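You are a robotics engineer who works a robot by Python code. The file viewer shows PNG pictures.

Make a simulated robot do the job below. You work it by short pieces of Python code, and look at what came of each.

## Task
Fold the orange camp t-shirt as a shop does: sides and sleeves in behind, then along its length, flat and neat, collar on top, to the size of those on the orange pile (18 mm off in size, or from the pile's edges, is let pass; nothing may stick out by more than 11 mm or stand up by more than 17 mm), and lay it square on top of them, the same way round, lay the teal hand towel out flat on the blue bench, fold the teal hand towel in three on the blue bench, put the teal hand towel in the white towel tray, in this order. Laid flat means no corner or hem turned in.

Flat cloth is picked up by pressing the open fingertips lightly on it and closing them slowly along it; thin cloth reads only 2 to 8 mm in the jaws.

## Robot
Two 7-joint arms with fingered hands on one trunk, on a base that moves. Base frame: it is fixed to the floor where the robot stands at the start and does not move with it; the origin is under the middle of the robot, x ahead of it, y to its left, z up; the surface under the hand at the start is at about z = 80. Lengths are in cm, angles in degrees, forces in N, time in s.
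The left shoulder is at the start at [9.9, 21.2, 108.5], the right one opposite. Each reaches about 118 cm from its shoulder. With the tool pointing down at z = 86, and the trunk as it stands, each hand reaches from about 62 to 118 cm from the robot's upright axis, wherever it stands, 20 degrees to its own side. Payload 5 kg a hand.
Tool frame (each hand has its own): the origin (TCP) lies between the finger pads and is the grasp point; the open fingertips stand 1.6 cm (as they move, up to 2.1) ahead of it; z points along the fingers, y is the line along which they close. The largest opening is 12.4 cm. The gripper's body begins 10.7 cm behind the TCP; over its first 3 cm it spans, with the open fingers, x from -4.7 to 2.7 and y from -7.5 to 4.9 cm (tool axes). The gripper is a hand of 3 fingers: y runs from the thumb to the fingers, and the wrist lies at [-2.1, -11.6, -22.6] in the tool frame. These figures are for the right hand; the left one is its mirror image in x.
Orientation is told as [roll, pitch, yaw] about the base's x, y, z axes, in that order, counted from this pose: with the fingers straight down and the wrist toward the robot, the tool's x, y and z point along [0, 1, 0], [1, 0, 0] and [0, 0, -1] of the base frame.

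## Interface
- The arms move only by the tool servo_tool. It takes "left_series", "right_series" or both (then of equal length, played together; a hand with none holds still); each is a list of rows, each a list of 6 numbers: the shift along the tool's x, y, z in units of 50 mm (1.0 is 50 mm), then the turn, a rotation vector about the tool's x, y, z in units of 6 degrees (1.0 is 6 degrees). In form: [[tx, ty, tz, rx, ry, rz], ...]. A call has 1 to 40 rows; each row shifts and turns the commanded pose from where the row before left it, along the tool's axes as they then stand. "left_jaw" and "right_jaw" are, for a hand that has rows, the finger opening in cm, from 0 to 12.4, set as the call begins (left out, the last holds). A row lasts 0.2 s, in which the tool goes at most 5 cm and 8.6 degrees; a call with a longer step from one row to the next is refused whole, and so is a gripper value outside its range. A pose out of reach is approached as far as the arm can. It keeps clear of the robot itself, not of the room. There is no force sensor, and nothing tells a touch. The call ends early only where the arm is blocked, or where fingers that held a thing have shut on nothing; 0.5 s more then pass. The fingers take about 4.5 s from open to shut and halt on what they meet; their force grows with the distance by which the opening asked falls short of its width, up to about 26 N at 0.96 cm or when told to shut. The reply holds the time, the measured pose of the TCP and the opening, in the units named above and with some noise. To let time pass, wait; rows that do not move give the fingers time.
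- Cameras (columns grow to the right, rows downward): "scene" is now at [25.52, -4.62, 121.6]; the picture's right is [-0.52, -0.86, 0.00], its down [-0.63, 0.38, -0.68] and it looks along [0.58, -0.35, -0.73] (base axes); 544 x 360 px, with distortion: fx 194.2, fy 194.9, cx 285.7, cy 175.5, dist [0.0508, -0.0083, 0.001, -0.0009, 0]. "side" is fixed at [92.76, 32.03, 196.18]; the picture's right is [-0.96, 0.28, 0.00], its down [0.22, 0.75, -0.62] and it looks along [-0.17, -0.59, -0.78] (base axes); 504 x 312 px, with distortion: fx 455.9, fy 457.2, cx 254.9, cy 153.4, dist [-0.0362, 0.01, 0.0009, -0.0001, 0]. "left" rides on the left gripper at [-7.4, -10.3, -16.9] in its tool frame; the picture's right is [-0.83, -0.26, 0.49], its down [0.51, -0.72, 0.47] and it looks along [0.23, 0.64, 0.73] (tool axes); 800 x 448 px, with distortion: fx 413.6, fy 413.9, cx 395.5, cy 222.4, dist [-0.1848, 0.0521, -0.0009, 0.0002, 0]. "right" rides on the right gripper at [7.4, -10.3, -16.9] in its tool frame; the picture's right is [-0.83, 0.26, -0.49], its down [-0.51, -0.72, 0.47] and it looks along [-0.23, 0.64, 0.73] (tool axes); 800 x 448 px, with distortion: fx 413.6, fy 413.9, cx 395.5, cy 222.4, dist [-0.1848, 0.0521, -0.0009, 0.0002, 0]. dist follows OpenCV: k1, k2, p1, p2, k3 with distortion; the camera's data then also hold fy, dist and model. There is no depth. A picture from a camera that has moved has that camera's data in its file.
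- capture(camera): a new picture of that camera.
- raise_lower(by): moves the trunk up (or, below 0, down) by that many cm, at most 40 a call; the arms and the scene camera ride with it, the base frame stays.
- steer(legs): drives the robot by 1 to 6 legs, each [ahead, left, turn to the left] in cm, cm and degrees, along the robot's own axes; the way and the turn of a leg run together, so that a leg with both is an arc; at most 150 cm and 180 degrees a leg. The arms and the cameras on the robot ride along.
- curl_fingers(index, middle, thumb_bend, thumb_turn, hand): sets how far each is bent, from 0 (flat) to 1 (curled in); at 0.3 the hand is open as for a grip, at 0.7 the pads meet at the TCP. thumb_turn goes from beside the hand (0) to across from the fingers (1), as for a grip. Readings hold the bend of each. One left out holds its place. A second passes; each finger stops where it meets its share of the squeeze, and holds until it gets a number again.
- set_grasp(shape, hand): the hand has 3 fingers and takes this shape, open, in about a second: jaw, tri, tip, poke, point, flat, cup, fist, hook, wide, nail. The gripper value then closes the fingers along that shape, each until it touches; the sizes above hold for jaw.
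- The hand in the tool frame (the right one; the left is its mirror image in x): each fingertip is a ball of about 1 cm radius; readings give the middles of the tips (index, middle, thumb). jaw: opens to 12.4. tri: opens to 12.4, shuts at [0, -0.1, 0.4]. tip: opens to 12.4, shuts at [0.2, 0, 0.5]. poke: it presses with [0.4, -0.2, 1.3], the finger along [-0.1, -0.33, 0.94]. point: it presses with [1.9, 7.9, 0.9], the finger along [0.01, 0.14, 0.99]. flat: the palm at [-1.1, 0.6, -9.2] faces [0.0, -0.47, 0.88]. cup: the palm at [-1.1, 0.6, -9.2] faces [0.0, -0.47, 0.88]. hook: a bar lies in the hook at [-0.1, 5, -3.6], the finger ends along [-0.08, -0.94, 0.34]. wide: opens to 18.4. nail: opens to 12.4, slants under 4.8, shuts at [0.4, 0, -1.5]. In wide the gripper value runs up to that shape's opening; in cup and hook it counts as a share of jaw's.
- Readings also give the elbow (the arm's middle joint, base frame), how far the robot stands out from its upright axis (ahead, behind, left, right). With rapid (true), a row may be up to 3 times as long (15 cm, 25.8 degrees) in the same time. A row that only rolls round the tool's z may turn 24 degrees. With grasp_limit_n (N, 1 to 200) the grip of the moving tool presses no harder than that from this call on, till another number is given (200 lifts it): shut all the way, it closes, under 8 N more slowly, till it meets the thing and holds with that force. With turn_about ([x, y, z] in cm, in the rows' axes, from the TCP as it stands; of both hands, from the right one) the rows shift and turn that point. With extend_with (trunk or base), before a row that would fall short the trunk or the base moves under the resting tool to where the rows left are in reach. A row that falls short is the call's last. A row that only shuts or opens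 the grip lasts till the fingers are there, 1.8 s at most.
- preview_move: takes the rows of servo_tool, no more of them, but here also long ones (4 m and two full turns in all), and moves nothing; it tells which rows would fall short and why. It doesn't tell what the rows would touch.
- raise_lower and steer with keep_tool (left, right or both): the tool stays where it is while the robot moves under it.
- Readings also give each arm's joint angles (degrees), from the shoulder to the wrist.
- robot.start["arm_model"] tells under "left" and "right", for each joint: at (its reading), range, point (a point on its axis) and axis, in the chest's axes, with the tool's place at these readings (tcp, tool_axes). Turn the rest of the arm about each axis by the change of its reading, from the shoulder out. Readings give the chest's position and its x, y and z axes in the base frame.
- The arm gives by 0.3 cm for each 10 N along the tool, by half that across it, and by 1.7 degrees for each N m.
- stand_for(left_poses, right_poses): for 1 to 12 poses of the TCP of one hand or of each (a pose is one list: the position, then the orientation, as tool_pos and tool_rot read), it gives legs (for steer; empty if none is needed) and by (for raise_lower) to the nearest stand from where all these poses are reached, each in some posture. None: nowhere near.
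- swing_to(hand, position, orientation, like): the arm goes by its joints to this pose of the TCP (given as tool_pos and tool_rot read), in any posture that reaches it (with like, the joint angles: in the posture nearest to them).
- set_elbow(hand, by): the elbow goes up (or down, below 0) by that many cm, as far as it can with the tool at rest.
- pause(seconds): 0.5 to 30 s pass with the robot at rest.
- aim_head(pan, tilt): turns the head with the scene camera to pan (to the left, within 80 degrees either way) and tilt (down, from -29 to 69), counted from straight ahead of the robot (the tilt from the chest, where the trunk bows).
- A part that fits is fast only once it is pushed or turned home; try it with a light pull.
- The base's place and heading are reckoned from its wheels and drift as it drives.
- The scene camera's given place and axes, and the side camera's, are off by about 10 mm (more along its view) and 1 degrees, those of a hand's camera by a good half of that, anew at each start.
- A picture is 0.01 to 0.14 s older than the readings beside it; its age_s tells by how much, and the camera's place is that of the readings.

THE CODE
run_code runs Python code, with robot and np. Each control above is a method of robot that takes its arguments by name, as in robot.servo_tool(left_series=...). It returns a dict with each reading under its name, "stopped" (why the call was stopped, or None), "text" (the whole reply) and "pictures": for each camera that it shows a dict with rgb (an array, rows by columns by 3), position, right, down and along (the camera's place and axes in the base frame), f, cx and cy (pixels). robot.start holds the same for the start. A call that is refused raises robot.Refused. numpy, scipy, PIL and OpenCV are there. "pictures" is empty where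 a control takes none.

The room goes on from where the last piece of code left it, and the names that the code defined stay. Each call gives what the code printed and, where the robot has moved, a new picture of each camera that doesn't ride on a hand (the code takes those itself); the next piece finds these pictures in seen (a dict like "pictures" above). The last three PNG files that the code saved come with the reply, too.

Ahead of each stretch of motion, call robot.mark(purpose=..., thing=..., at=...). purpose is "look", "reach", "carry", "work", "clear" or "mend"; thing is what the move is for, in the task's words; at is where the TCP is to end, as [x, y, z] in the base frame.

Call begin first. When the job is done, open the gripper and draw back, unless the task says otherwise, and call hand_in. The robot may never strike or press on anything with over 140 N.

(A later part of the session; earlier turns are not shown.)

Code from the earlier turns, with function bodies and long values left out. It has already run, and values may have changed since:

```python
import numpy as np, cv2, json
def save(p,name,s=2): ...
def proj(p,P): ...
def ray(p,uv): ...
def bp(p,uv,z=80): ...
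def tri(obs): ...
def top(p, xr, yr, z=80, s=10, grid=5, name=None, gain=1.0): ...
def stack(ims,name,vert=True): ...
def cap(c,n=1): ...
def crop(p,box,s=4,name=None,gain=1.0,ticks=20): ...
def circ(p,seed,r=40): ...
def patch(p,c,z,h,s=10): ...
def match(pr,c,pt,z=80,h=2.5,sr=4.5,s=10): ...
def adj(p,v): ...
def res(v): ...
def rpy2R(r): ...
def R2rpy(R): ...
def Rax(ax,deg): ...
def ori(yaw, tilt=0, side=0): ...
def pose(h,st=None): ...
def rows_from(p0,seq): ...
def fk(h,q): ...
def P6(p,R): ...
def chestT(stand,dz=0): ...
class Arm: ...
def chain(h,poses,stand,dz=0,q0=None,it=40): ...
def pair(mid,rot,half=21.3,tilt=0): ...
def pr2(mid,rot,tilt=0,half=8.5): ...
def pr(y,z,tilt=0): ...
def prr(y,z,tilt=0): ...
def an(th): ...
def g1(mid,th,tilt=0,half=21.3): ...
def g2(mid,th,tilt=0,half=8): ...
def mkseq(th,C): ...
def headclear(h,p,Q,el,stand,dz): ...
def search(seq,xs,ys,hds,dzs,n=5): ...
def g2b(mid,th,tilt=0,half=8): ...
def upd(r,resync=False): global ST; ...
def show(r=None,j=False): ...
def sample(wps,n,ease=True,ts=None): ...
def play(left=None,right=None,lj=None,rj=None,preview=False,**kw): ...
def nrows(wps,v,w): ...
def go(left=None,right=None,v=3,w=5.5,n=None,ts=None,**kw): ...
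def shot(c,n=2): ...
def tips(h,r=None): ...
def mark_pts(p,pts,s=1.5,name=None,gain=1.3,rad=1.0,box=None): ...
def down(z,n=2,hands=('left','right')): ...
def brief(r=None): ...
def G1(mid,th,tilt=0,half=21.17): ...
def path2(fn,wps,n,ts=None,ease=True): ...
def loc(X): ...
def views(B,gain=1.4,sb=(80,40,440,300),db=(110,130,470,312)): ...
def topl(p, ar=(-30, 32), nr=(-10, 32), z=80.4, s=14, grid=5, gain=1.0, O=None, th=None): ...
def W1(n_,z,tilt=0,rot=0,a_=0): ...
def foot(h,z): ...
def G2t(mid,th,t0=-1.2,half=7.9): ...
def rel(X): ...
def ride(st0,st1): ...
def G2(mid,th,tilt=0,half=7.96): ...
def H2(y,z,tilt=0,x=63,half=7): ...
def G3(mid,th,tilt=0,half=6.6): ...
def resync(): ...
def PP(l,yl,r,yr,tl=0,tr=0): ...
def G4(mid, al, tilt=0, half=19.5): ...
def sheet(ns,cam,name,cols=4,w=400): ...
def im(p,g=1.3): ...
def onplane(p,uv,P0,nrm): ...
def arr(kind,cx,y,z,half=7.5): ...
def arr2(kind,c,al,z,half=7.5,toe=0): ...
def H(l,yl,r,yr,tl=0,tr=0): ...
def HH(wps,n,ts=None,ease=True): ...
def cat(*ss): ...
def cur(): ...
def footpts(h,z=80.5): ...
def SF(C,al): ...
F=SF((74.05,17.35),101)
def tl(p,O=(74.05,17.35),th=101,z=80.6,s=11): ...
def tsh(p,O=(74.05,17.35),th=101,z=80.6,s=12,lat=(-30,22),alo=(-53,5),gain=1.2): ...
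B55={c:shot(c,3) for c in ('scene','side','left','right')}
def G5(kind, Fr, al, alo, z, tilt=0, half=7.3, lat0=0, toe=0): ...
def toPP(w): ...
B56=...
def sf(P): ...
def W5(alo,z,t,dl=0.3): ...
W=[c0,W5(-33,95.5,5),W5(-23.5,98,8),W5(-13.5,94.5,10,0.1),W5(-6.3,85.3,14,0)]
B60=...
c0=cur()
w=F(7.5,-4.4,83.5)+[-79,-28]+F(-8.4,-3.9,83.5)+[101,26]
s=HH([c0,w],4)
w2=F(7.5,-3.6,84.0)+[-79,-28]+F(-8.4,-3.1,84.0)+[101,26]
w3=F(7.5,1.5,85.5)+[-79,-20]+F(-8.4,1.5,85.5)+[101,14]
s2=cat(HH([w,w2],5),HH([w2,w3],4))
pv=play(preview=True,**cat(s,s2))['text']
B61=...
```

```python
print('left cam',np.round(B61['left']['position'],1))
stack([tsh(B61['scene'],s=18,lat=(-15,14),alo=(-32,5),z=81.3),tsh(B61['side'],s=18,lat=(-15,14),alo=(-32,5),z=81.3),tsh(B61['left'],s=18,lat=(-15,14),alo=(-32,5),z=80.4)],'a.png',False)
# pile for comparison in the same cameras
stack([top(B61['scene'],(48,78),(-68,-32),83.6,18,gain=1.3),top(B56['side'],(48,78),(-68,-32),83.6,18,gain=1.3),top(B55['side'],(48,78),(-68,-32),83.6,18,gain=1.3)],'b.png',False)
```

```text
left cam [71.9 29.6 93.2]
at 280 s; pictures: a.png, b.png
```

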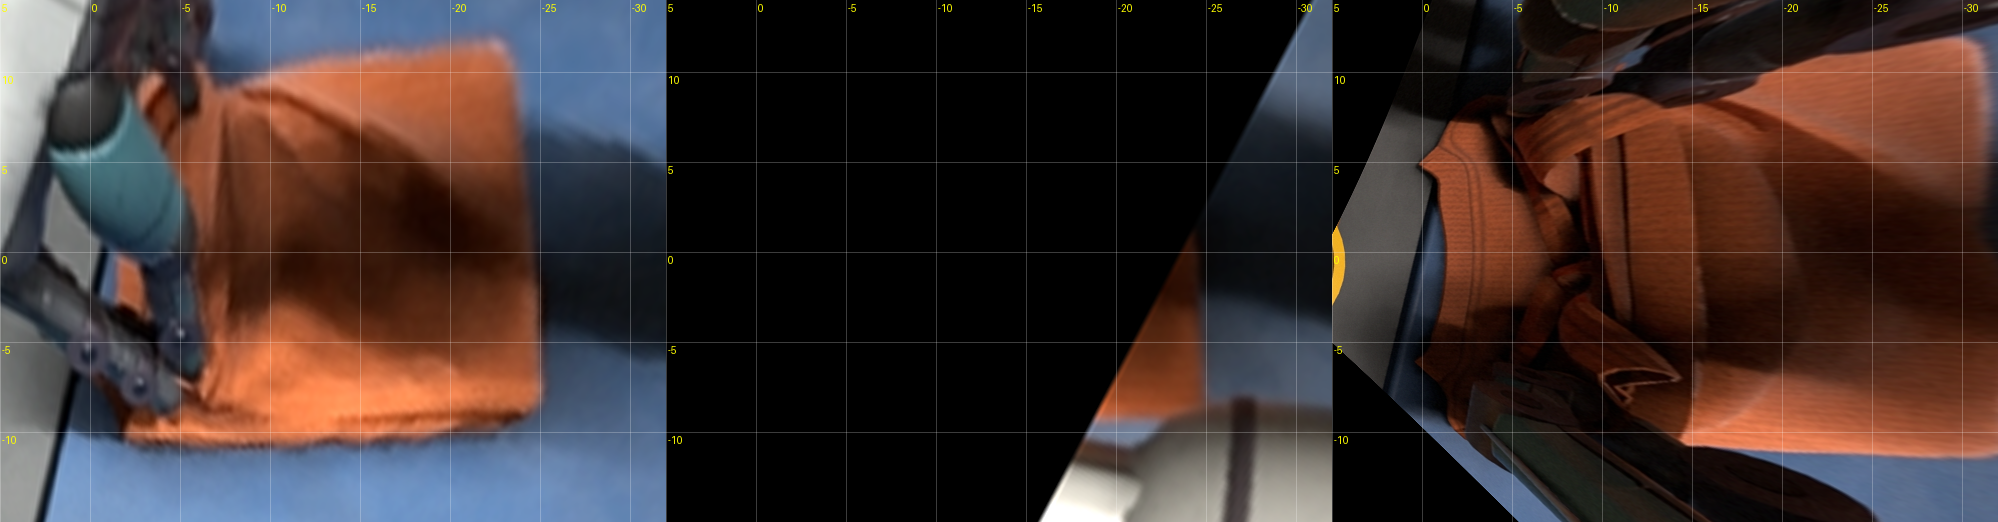

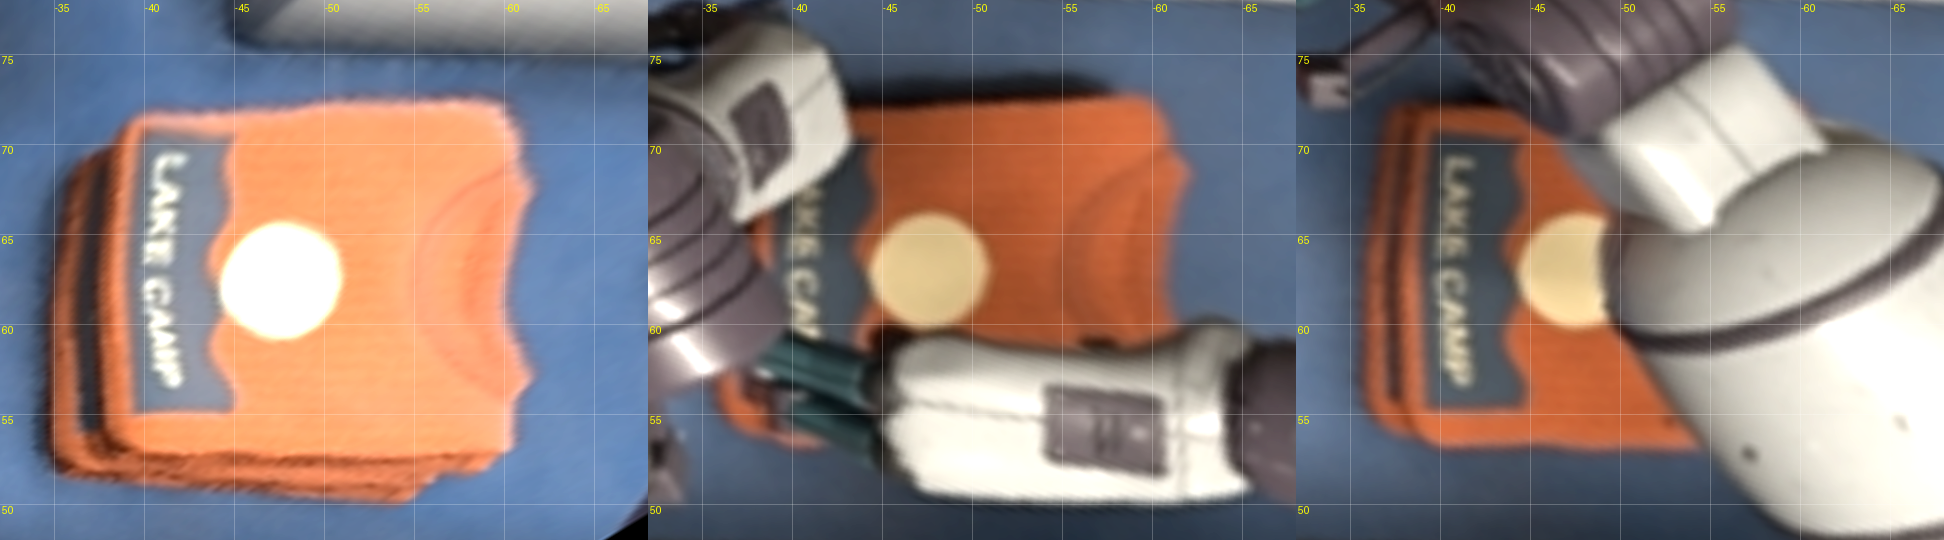

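```python
robot.mark(purpose="reach",thing="orange camp t-shirt (shoulder corners of the folded packet)",at=F(0,-3,82.5))
c0=cur()
w2=F(7.5,-3.9,84.1)+[-79,-26]+F(-8.4,-3.3,84.1)+[101,24]
w3=F(7.5,-0.3,85.6)+[-79,-17]+F(-8.2,-0.3,85.6)+[101,13]
w4=F(7.3,0.5,92)+[-79,-3]+F(-7.8,0.5,92)+[101,0]
s=cat(HH([c0,w2],5),HH([w2,w3,w4],8))
pv=play(preview=True,**s)['text']; print(pv[:300])
if pv.startswith('every row'):
    r=play(lj=4,rj=4,**s); show(j=True)
    B62={c:shot(c,3) for c in ('scene','side','left','right')}
    stack([im(B62['left'],1.3),im(B62['right'],1.3)],'b.png',True)
    crop(B62['scene'],(170,125,300,225),9,'a.png',gain=1.5)
    stack([tsh(B62[c],s=18,lat=(-15,14),alo=(-30,5),z=81.6) for c in ('scene','left')],'c.png',False)
```

```text
every row is in reach
left fingertips at the last pose, as now bent (base frame): [[80.4, 18.5, 91.4], [82.8, 19.4, 91.4], [81.0, 20.4, 91.5]]
right fingertips at the last pose, as now bent (base frame): [[65.5, 16.3, 91.4], [68.1, 17.1, 91.5], [67.1, 15.5, 91.6]]
every row is in reach
left fingertips at the last pose, as now bent (base frame): [[80.4, 18.5, 91.4], [82.8, 19.4, 91.4], [81.0, 20.4, 91.5]]
right fingertips at the last pose, as now bent (base frame): [[65.5, 16.3, 91.4], [68.1, 17.1, 91.5], [67.1, 15.5, 91.6]]
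t 282.6 stopped None
left [81.2, 19.23, 91.93] [0.1, -3.1, -78.7] w 4.13 err [ 0.08 -0.   -0.07] 0.3 [0.57, 0.57, 0.57, 1.0] ([121.7, 38.9, -76.8, 96.8, 110.6, -67.4, -36.8], [47.28, 60.09, 105.9])
right [66.59, 16.39, 91.82] [-0.1, 0.0, 101.2] w 4.06 err [ 0.29  0.04 -0.18] 0.2 [0.57, 0.57, 0.57, 1.0] ([-37.6, 136.3, 79.3, 120.5, 110.8, -48.9, -17.8], [65.8, -38.39, 117.79])
at 283 s; pictures: scene, side, b.png, a.png, c.png
```

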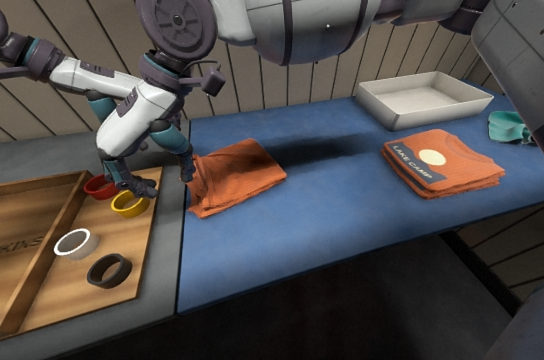

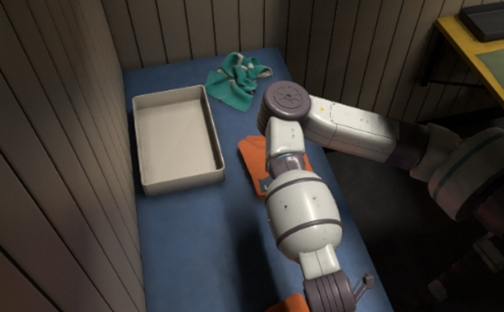

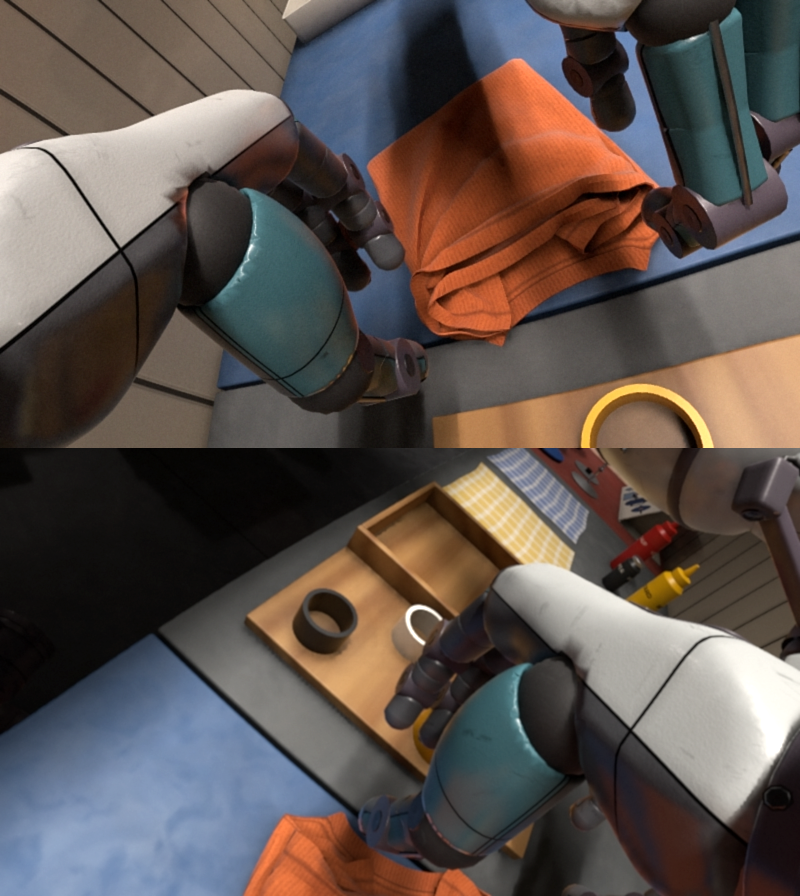

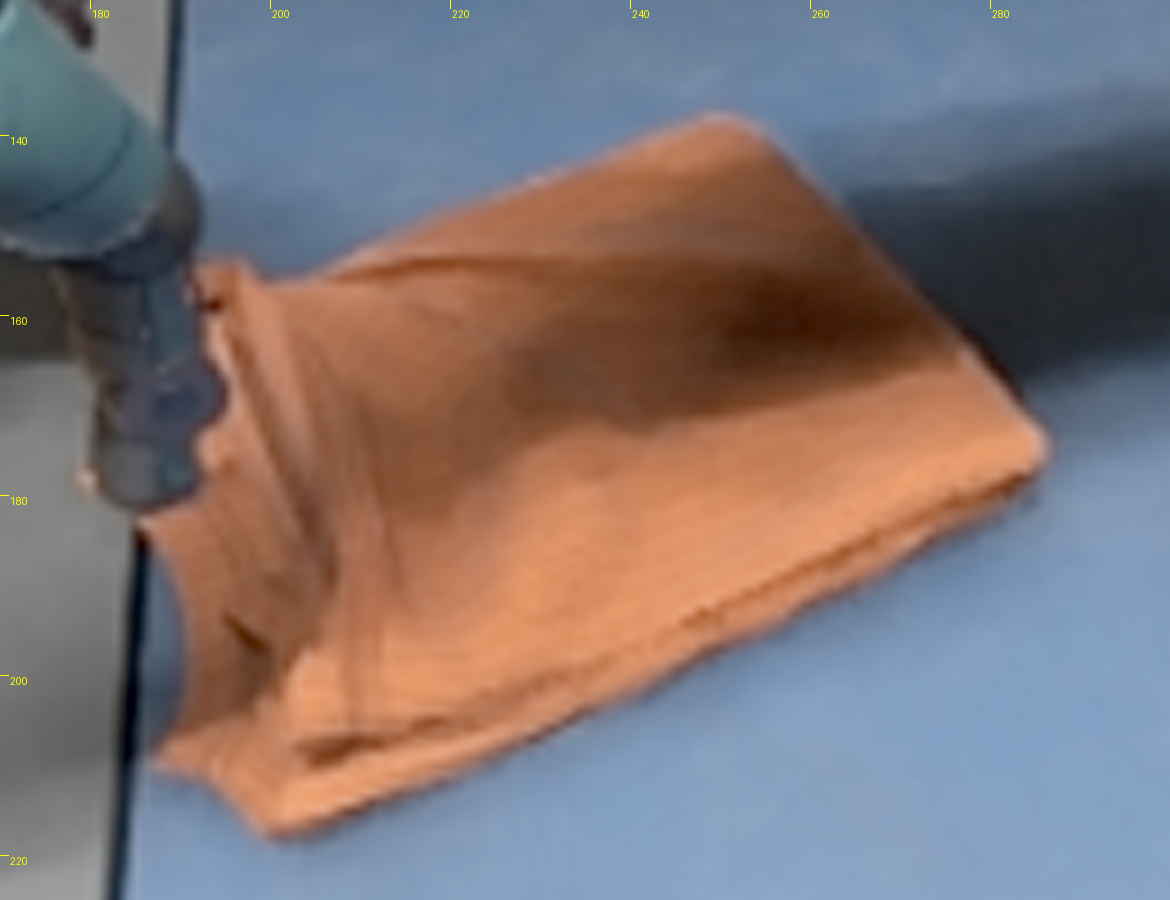

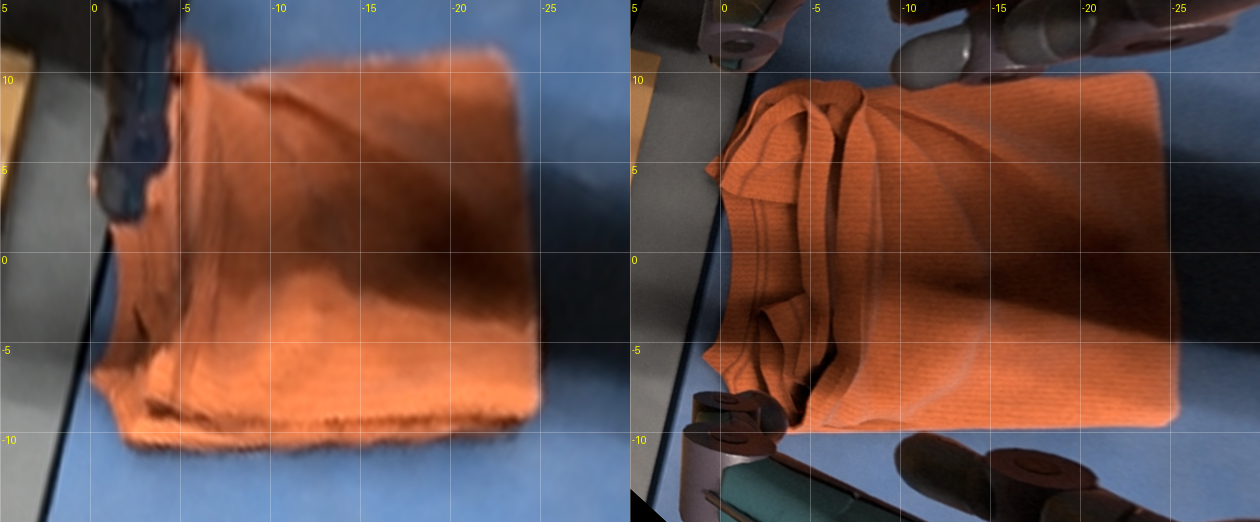

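```python
crop(B62['left'],(380,130,690,360),5,'a.png',gain=1.5)
crop(B62['right'],(230,340,500,448),5,'b.png',gain=1.5)
```

```text
at 283 s; pictures: a.png, b.png
```

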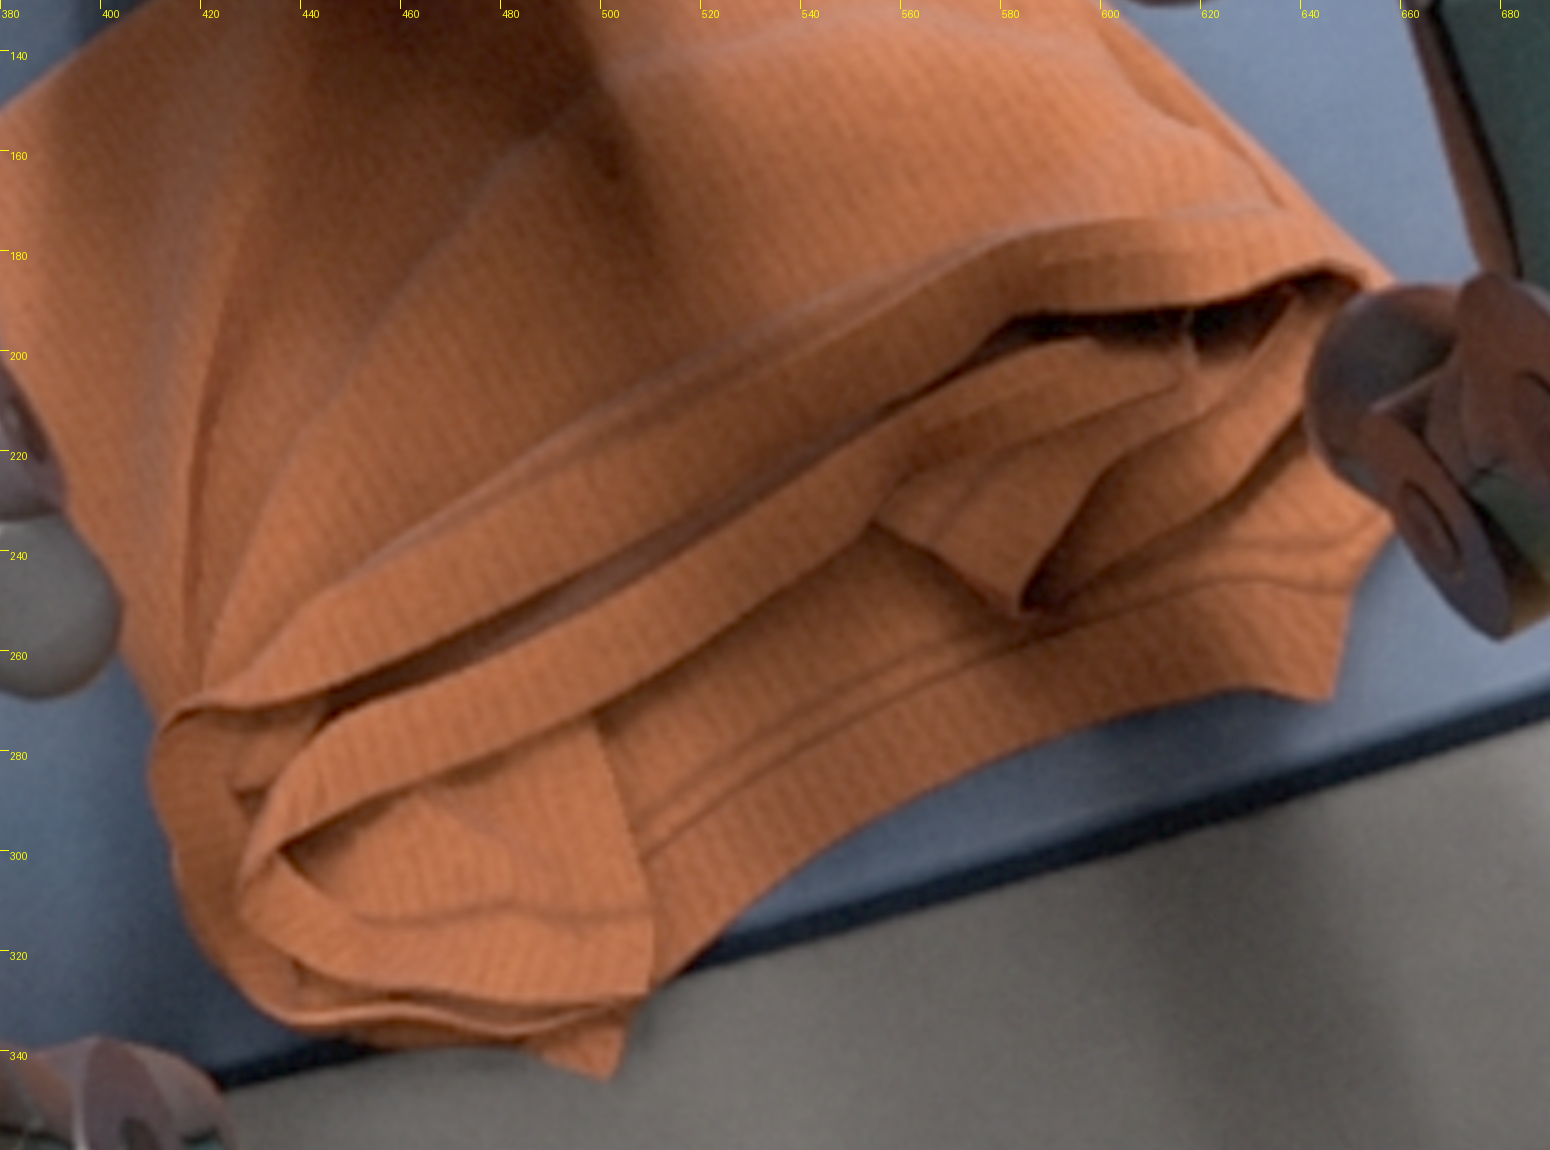

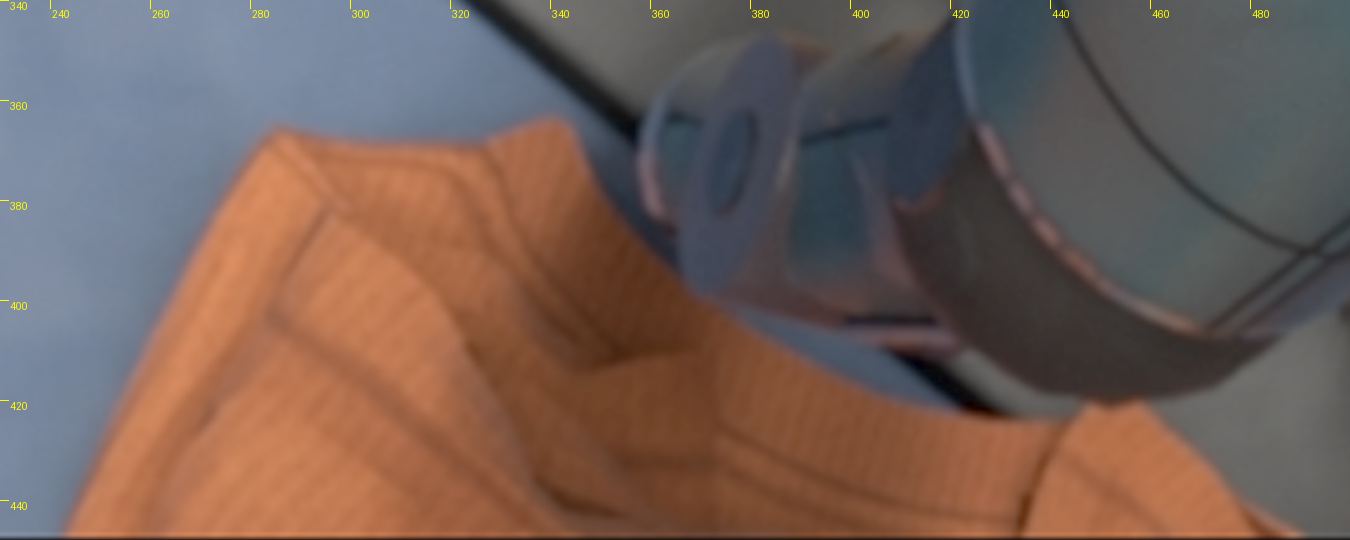

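```python
robot.mark(purpose="work",thing="orange camp t-shirt (pat the sleeve flat)",at=F(-1,-11,83))
c0=cur(); L=c0[:5]
w1=L+F(-1.6,-11.3,88)+[101,0]
w2=L+F(-1.0,-11.0,82.7)+[101,0]
w3=L+F(-7.0,-4.5,88.5)+[101,6]
s=cat(HH([c0,w1,w2],8),HH([w2,w2],1))
pv=play(preview=True,right=s['right'])['text']; print(pv[:200])
if pv.startswith('every row'):
    r=play(right=s['right']); show()
    B63={c:shot(c,2) for c in ('left',)}
    robot.mark(purpose="reach",thing="orange camp t-shirt (shoulder corners of the folded packet)",at=F(0,-3.6,82))
    r=play(right=HH([w2,L+F(-2,-10,87)+[101,2],w3],7)['right'],rj=5); show()
    B64={c:shot(c,3) for c in ('scene','left','right')}
    stack([crop(B63['left'],(360,40,700,360),2.6,gain=1.5),crop(B64['left'],(360,40,700,360),2.6,gain=1.5)],'a.png',False)
    crop(B64['scene'],(170,125,300,225),8,'b.png',gain=1.5)
    stack([tsh(B64[c],s=22,lat=(-15,14),alo=(-20,6),z=80.8) for c in ('left','right')],'c.png',False)
```

```text
every row is in reach
right fingertips at the last pose, as now bent (base frame): [[74.0, 9.1, 82.0], [76.5, 9.6, 82.1], [76.1, 3.3, 82.1]]
every row is in reach
right fingertips at the last pose, as now bent (base frame): [[74.0, 9.1, 82.0], [76.5, 9.6, 82.1], [76.1, 3.3, 82.1]]
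t 284.9 stopped None
left [81.23, 19.25, 91.94] [0.1, -3.2, -78.7] w 4.13 err [ 0.11  0.02 -0.06] 0.4 [0.57, 0.57, 0.57, 1.0] 
right [75.49, 6.41, 82.65] [-0.1, 0.0, 101.2] w 4.03 err [ 0.32  0.05 -0.05] 0.2 [0.57, 0.57, 0.57, 1.0] 
t 287.8 stopped None
left [81.24, 19.24, 91.95] [0.1, -3.2, -78.7] w 4.13 err [ 0.12  0.01 -0.05] 0.4 [0.57, 0.57, 0.57, 1.0] 
right [68.34, 11.56, 88.27] [0.0, 5.9, 101.0] w 4.97 err [ 0.3  -0.04 -0.23] 0.1 [0.54, 0.54, 0.54, 1.0]
at 288 s; pictures: scene, side, a.png, b.png, c.png
```

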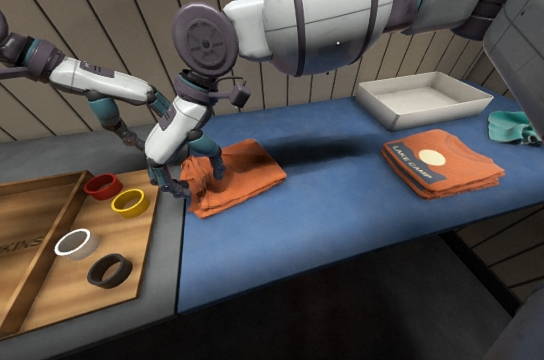

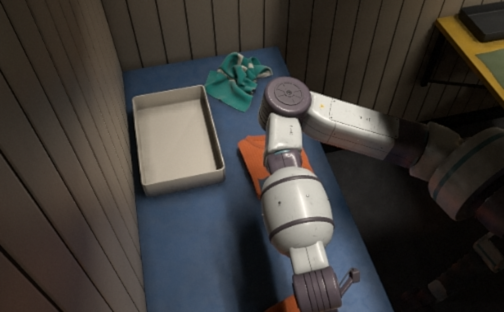

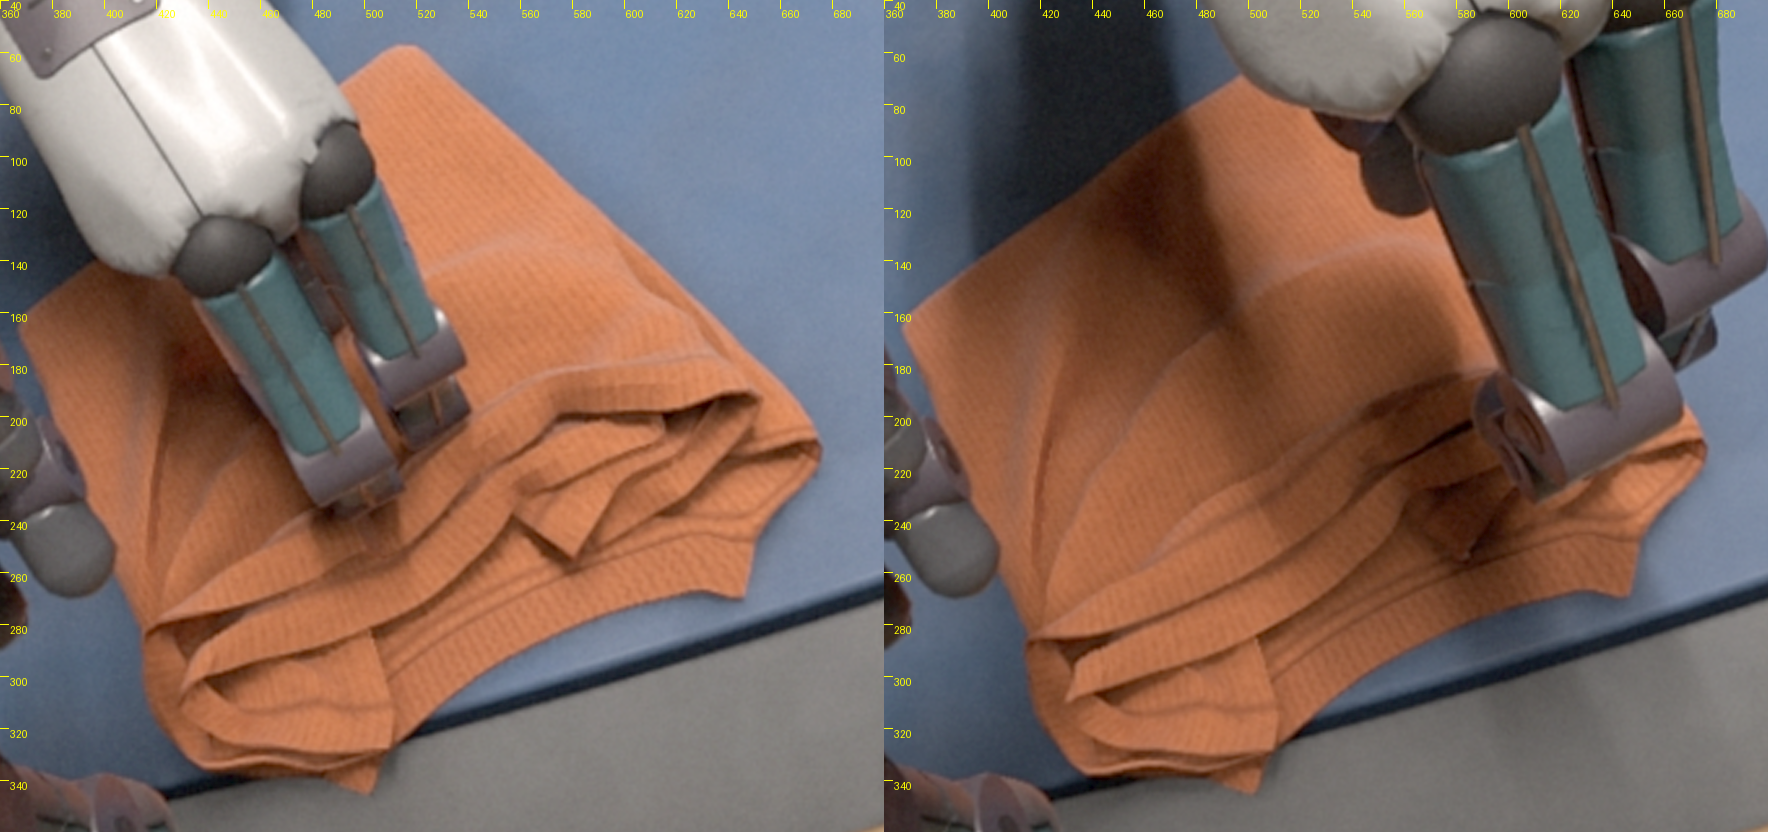

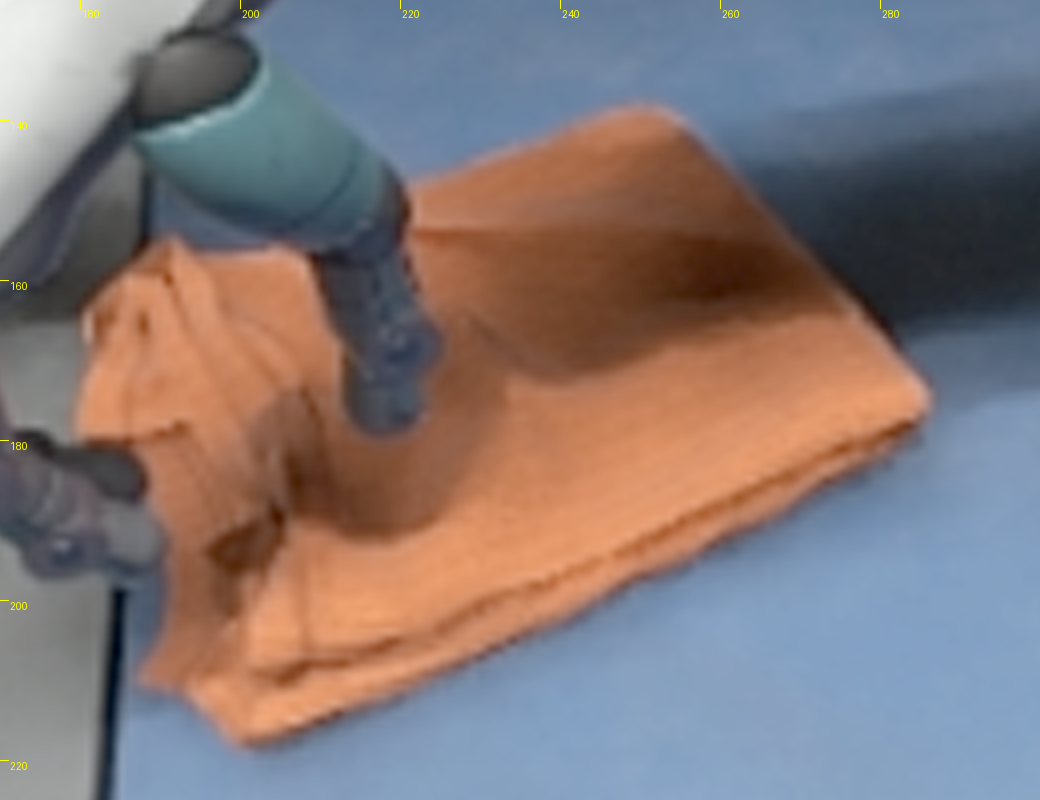

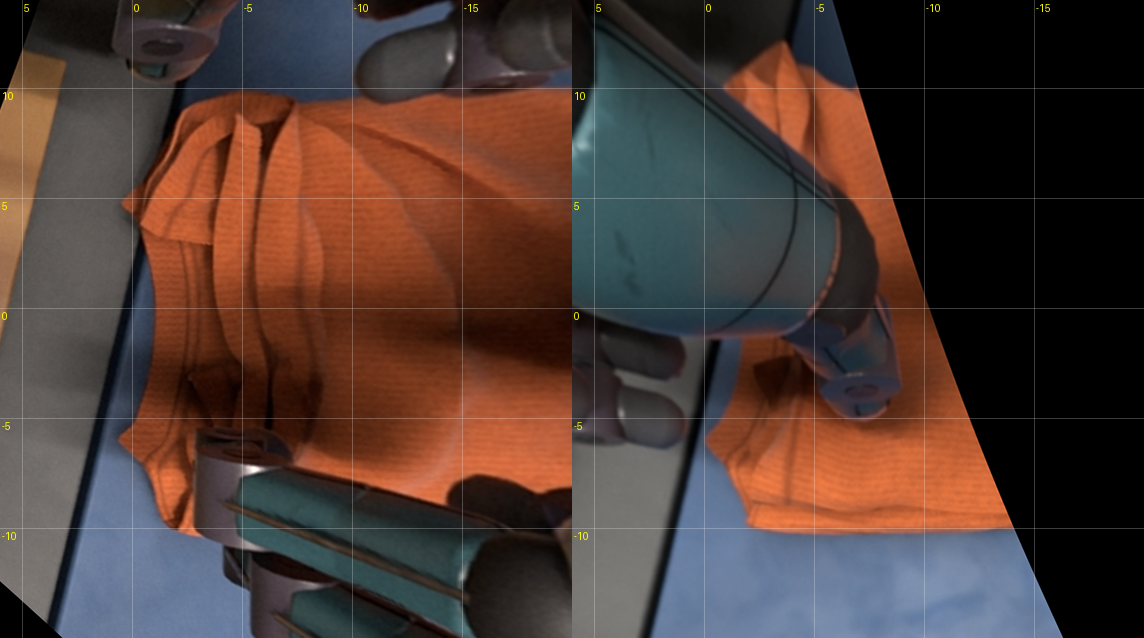

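```python
c0=cur()
def W6(alo,z,t,hl=7.0,hr=-8.0,dl=0): return F(hl,alo-0.1-dl,z)+[-79,-t]+F(hr,alo+dl,z+0.03)+[101,t]
w0=W6(-3.4,85.5,7.5); w1=W6(-3.4,81.97,7.5)
s=HH([c0,w0,w1],8)
pv=play(preview=True,**s)['text']; print(pv[:200])
if pv.startswith('every row'):
    r=play(lj=5,rj=5,**s); show(j=True)
    for h in ('left','right'): print([sf(p) for p in tips(h)])
    B65={c:shot(c,3) for c in ('scene','left','right')}
    stack([im(B65['left'],1.3),im(B65['right'],1.3)],'b.png',True)
    crop(B65['scene'],(160,125,300,225),8,'a.png',gain=1.5)
```

```text
every row is in reach
left fingertips at the last pose, as now bent (base frame): [[81.5, 12.1, 81.8], [83.8, 12.6, 81.8], [81.1, 18.2, 81.2]]
right fingertips at the last pose, as now bent (base frame): [[65.6, 15.6, 80.9], [68.1, 16.1, 80.9], [67.9, 8.9, 81.9]]
every row is in reach
left fingertips at the last pose, as now bent (base frame): [[81.5, 12.1, 81.8], [83.8, 12.6, 81.8], [81.1, 18.2, 81.2]]
right fingertips at the last pose, as now bent (base fram
t 289.9 stopped None
left [81.62, 15.28, 82.21] [0.0, -7.3, -78.8] w 4.93 err [0.03 0.03 0.24] 0.3 [0.54, 0.54, 0.55, 1.0] ([113.7, 37.0, -78.8, 96.8, 107.0, -58.3, -39.7], [47.71, 58.79, 100.12])
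right [67.12, 12.6, 82.16] [0.0, 7.2, 100.9] w 4.97 err [0.27 0.11 0.16] 0.3 [0.54, 0.55, 0.54, 1.0] ([-41.4, 136.0, 72.5, 121.4, 101.3, -49.0, -16.3], [66.2, -38.6, 114.99])
['lat 6.3 along -7.0 z 82.1', 'lat 8.6 along -7.0 z 82.1', 'lat 7.1 along 0.1 z 81.5']
['lat -8.5 along -0.0 z 81.2', 'lat -6.1 along 0.0 z 81.4', 'lat -7.6 along -6.9 z 82.2']
at 291 s; pictures: scene, side, b.png, a.png
```

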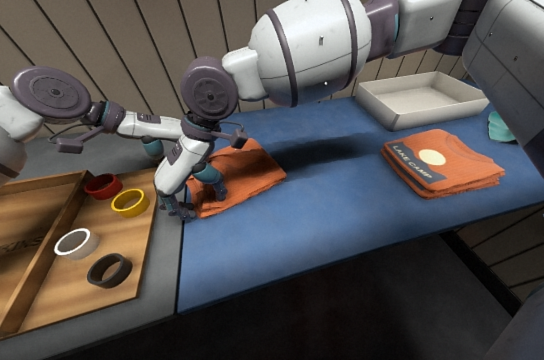

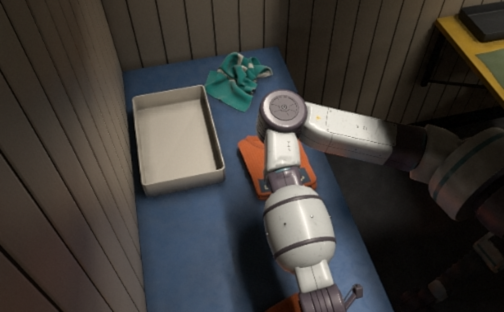

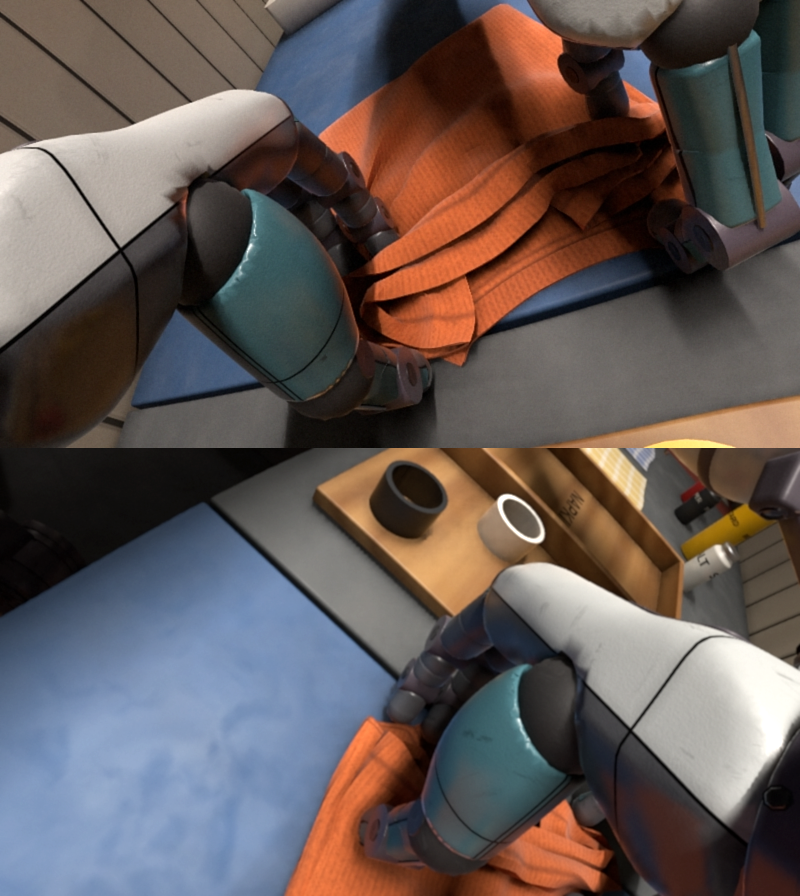

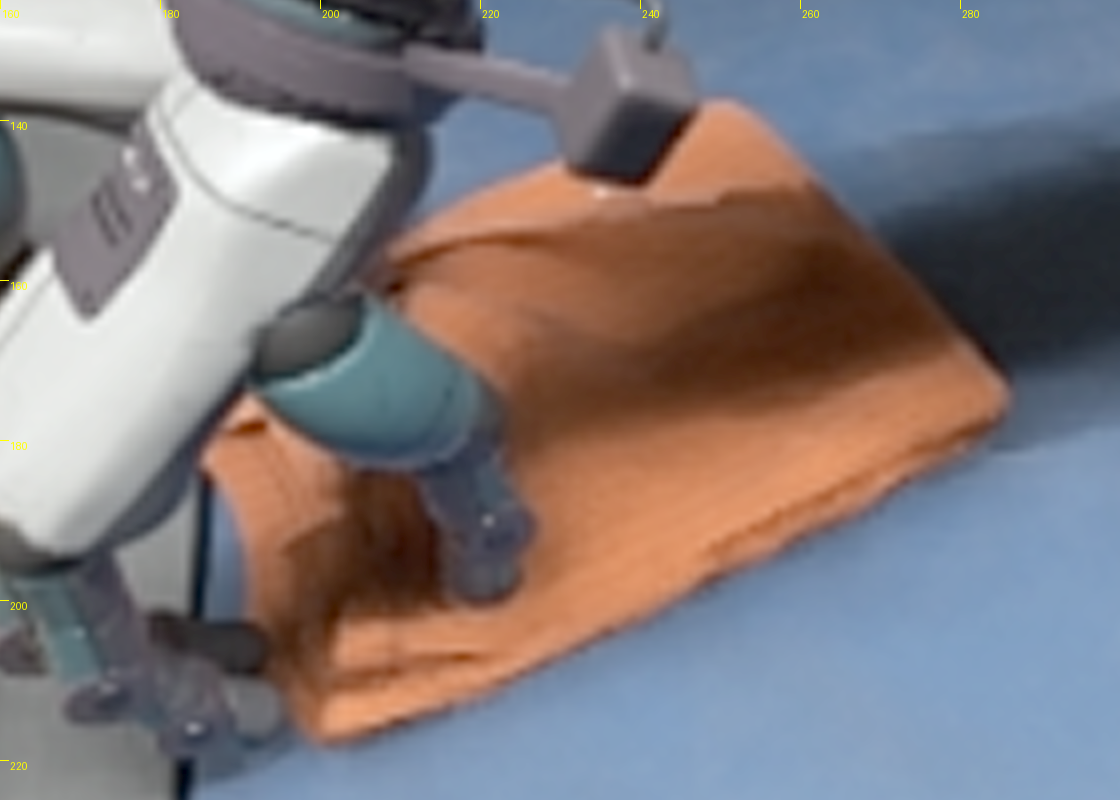

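```python
rows=[]
for i in range(1,10):
    yh=3.5-2.4*i/9; t=min(19,np.degrees(np.arcsin(0.85/(2*yh))))
    w=W6(-3.4-2.2*i/9,81.93,max(t,7.5)); w[9]=max(7.5,0.85*t); w[7]-=0.03
    rows.append(w)
rows+= [rows[-1]]*2
s=dict(left=[(np.array(q[:3]),ori(q[3],q[4])) for q in rows],right=[(np.array(q[5:8]),ori(q[8],q[9])) for q in rows])
pv=play(preview=True,**s)['text']; print(pv[:200])
if pv.startswith('every row'):
    r=play(lj=0,rj=0,**s); show(j=True)
    B66={c:shot(c,2) for c in ('scene','left','right')}
    robot.mark(purpose="carry",thing="orange camp t-shirt (folded) to the orange pile",at=[62.7,-58,87])
    c0=cur()
    r=play(**HH([c0,W6(-7.5,88,8)],4)); show()
    B67={c:shot(c,3) for c in ('scene','left','right')}
    stack([im(B66['left'],1.3),im(B66['right'],1.3)],'c.png',True)
    stack([im(B67['left'],1.3),im(B67['right'],1.3)],'b.png',True)
    stack([crop(B['scene'],(160,125,300,225),6,gain=1.5) for B in (B66,B67)],'a.png',False)
```

```text
every row is in reach
left fingertips at the last pose, as now bent (base frame): [[81.9, 9.6, 82.4], [84.3, 10.0, 82.5], [81.5, 16.3, 80.4]]
right fingertips at the last pose, as now bent (base frame): [[66.2, 13.2, 80.3], [68.5, 13.7, 80.4], [68.3, 6.8, 82.4]]
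every row is in reach
left fingertips at the last pose, as now bent (base frame): [[81.9, 9.6, 82.4], [84.3, 10.0, 82.5], [81.5, 16.3, 80.4]]
right fingertips at the last pose, as now bent (base frame
t 293.6 stopped None
left [81.98, 14.13, 82.63] [0.1, -17.6, -78.9] w 0.1 err [-0.03  1.04  0.7 ] 1.4 [0.73, 0.73, 0.6, 1.0] ([107.4, 37.9, -73.5, 96.3, 112.3, -53.7, -46.6], [46.09, 59.19, 96.71])
right [67.46, 10.56, 81.92] [-0.1, 16.4, 101.0] w 0.17 err [ 0.19  0.23 -0.01] 0.3 [0.7, 0.71, 0.66, 1.0] ([-39.3, 138.4, 70.6, 120.9, 99.3, -56.0, -13.3], [66.81, -36.8, 116.87])
t 296.2 stopped None
left [82.5, 11.21, 88.0] [0.0, -7.8, -78.9] w 0.0 err [ 0.13 -0.02  0.  ] 0.2 [0.71, 0.72, 0.64, 1.0] 
right [67.97, 8.45, 87.87] [-0.2, 7.8, 101.0] w 0.0 err [ 0.34 -0.01 -0.16] 0.3 [0.7, 0.71, 0.67, 1.0]
at 297 s; pictures: scene, side, c.png, b.png, a.png
```

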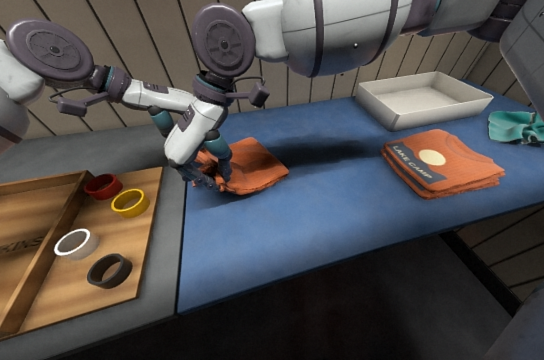

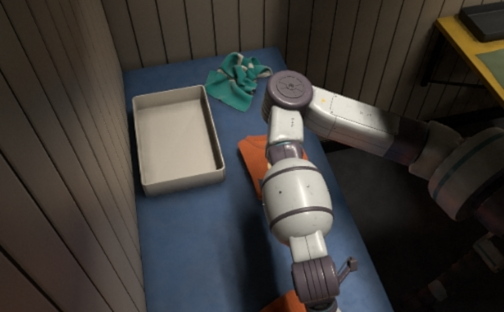

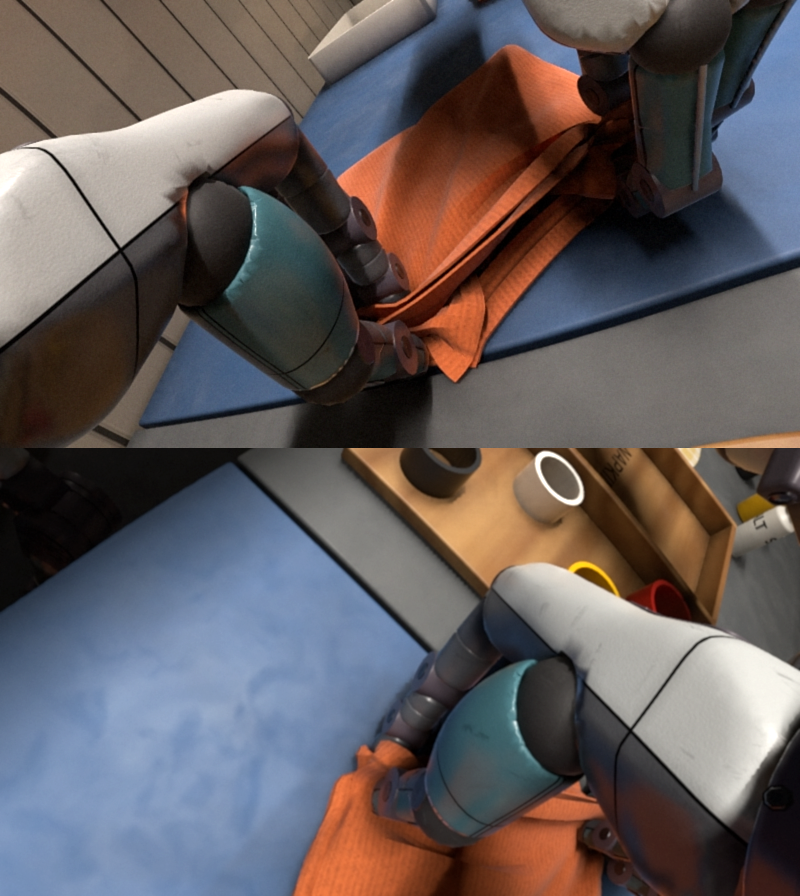

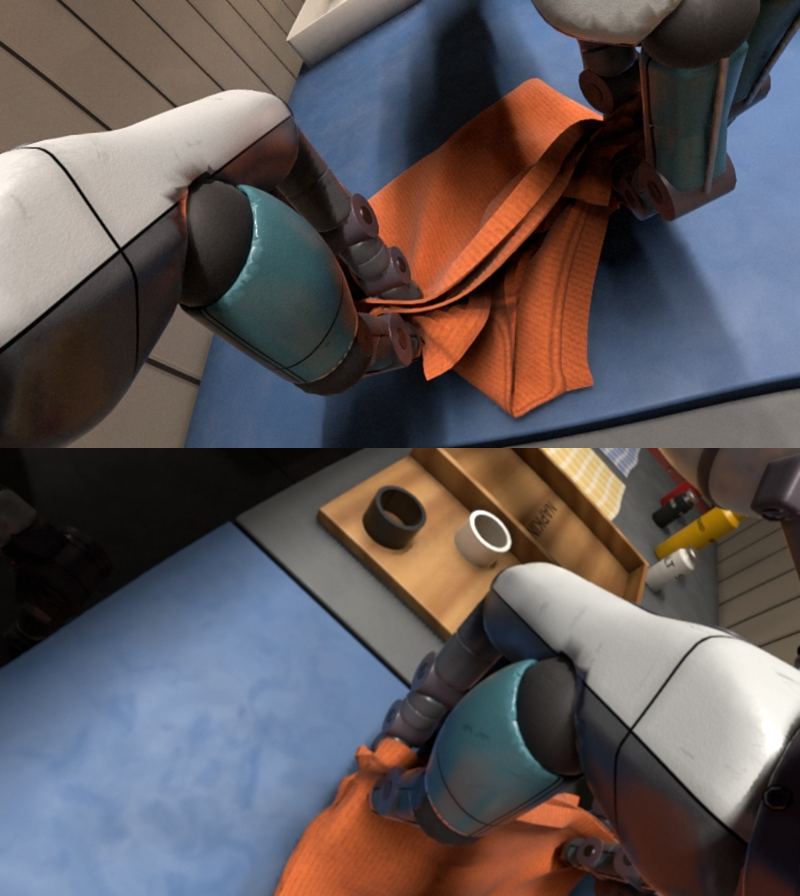

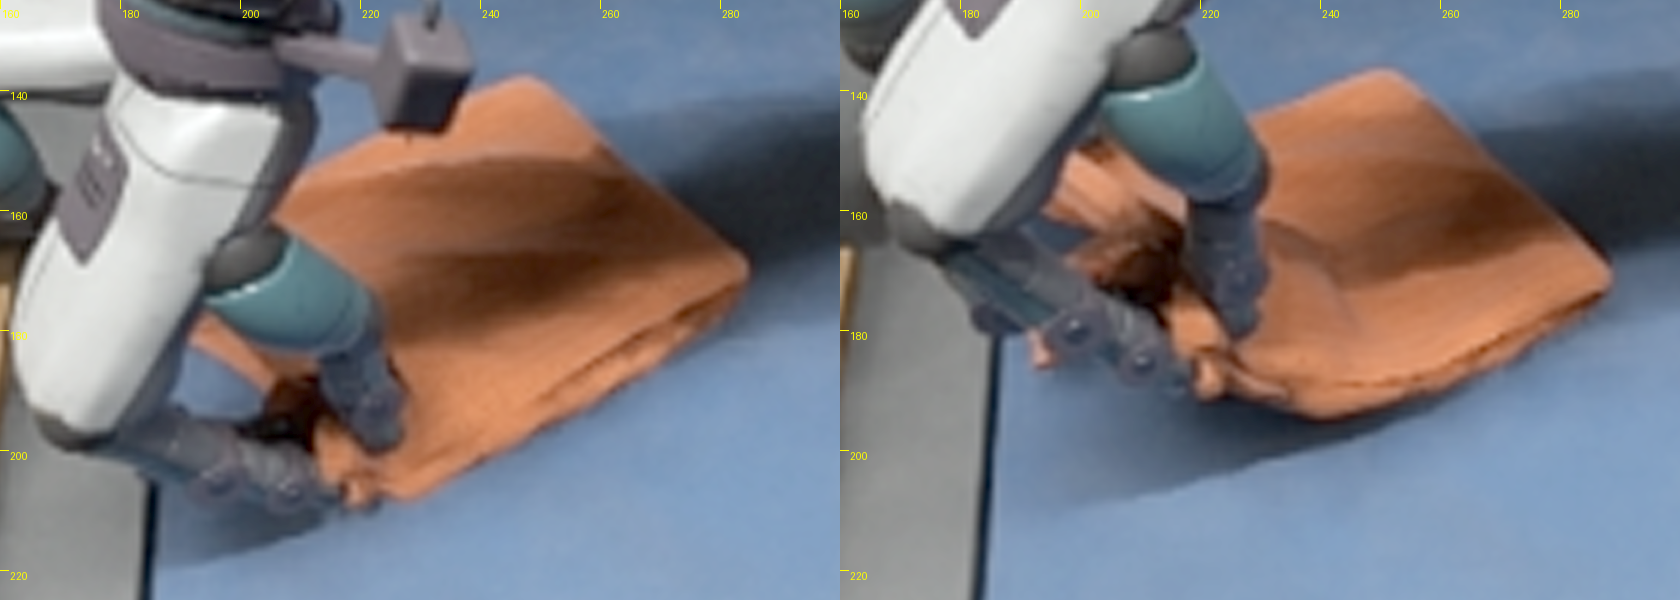

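```python
stack([tsh(B67['left'],s=22,lat=(-15,14),alo=(-30,4),z=80.6),tsh(B67['scene'],s=22,lat=(-15,14),alo=(-30,4),z=81)],'a.png',False)
crop(B67['left'],(340,60,700,440),3,'b.png',gain=1.6)
for nm,obs in dict(tip2=[('scene',(193.5,186)),('left',(592,386))]).items():
    P,e=tri([(B67[c],uv) for c,uv in obs]); print(nm,sf(P),e)
print(sf(np.ravel(bp(B67['left'],(515,416),80.6))),sf(np.ravel(bp(B67['left'],(592,386),80.4))))
```

```text
tip2 lat 0.4 along -2.3 z 80.6 [0.21, 0.21]
lat 4.6 along -2.5 z 80.6 lat 0.3 along -2.2 z 80.4
at 297 s; pictures: a.png, b.png
```

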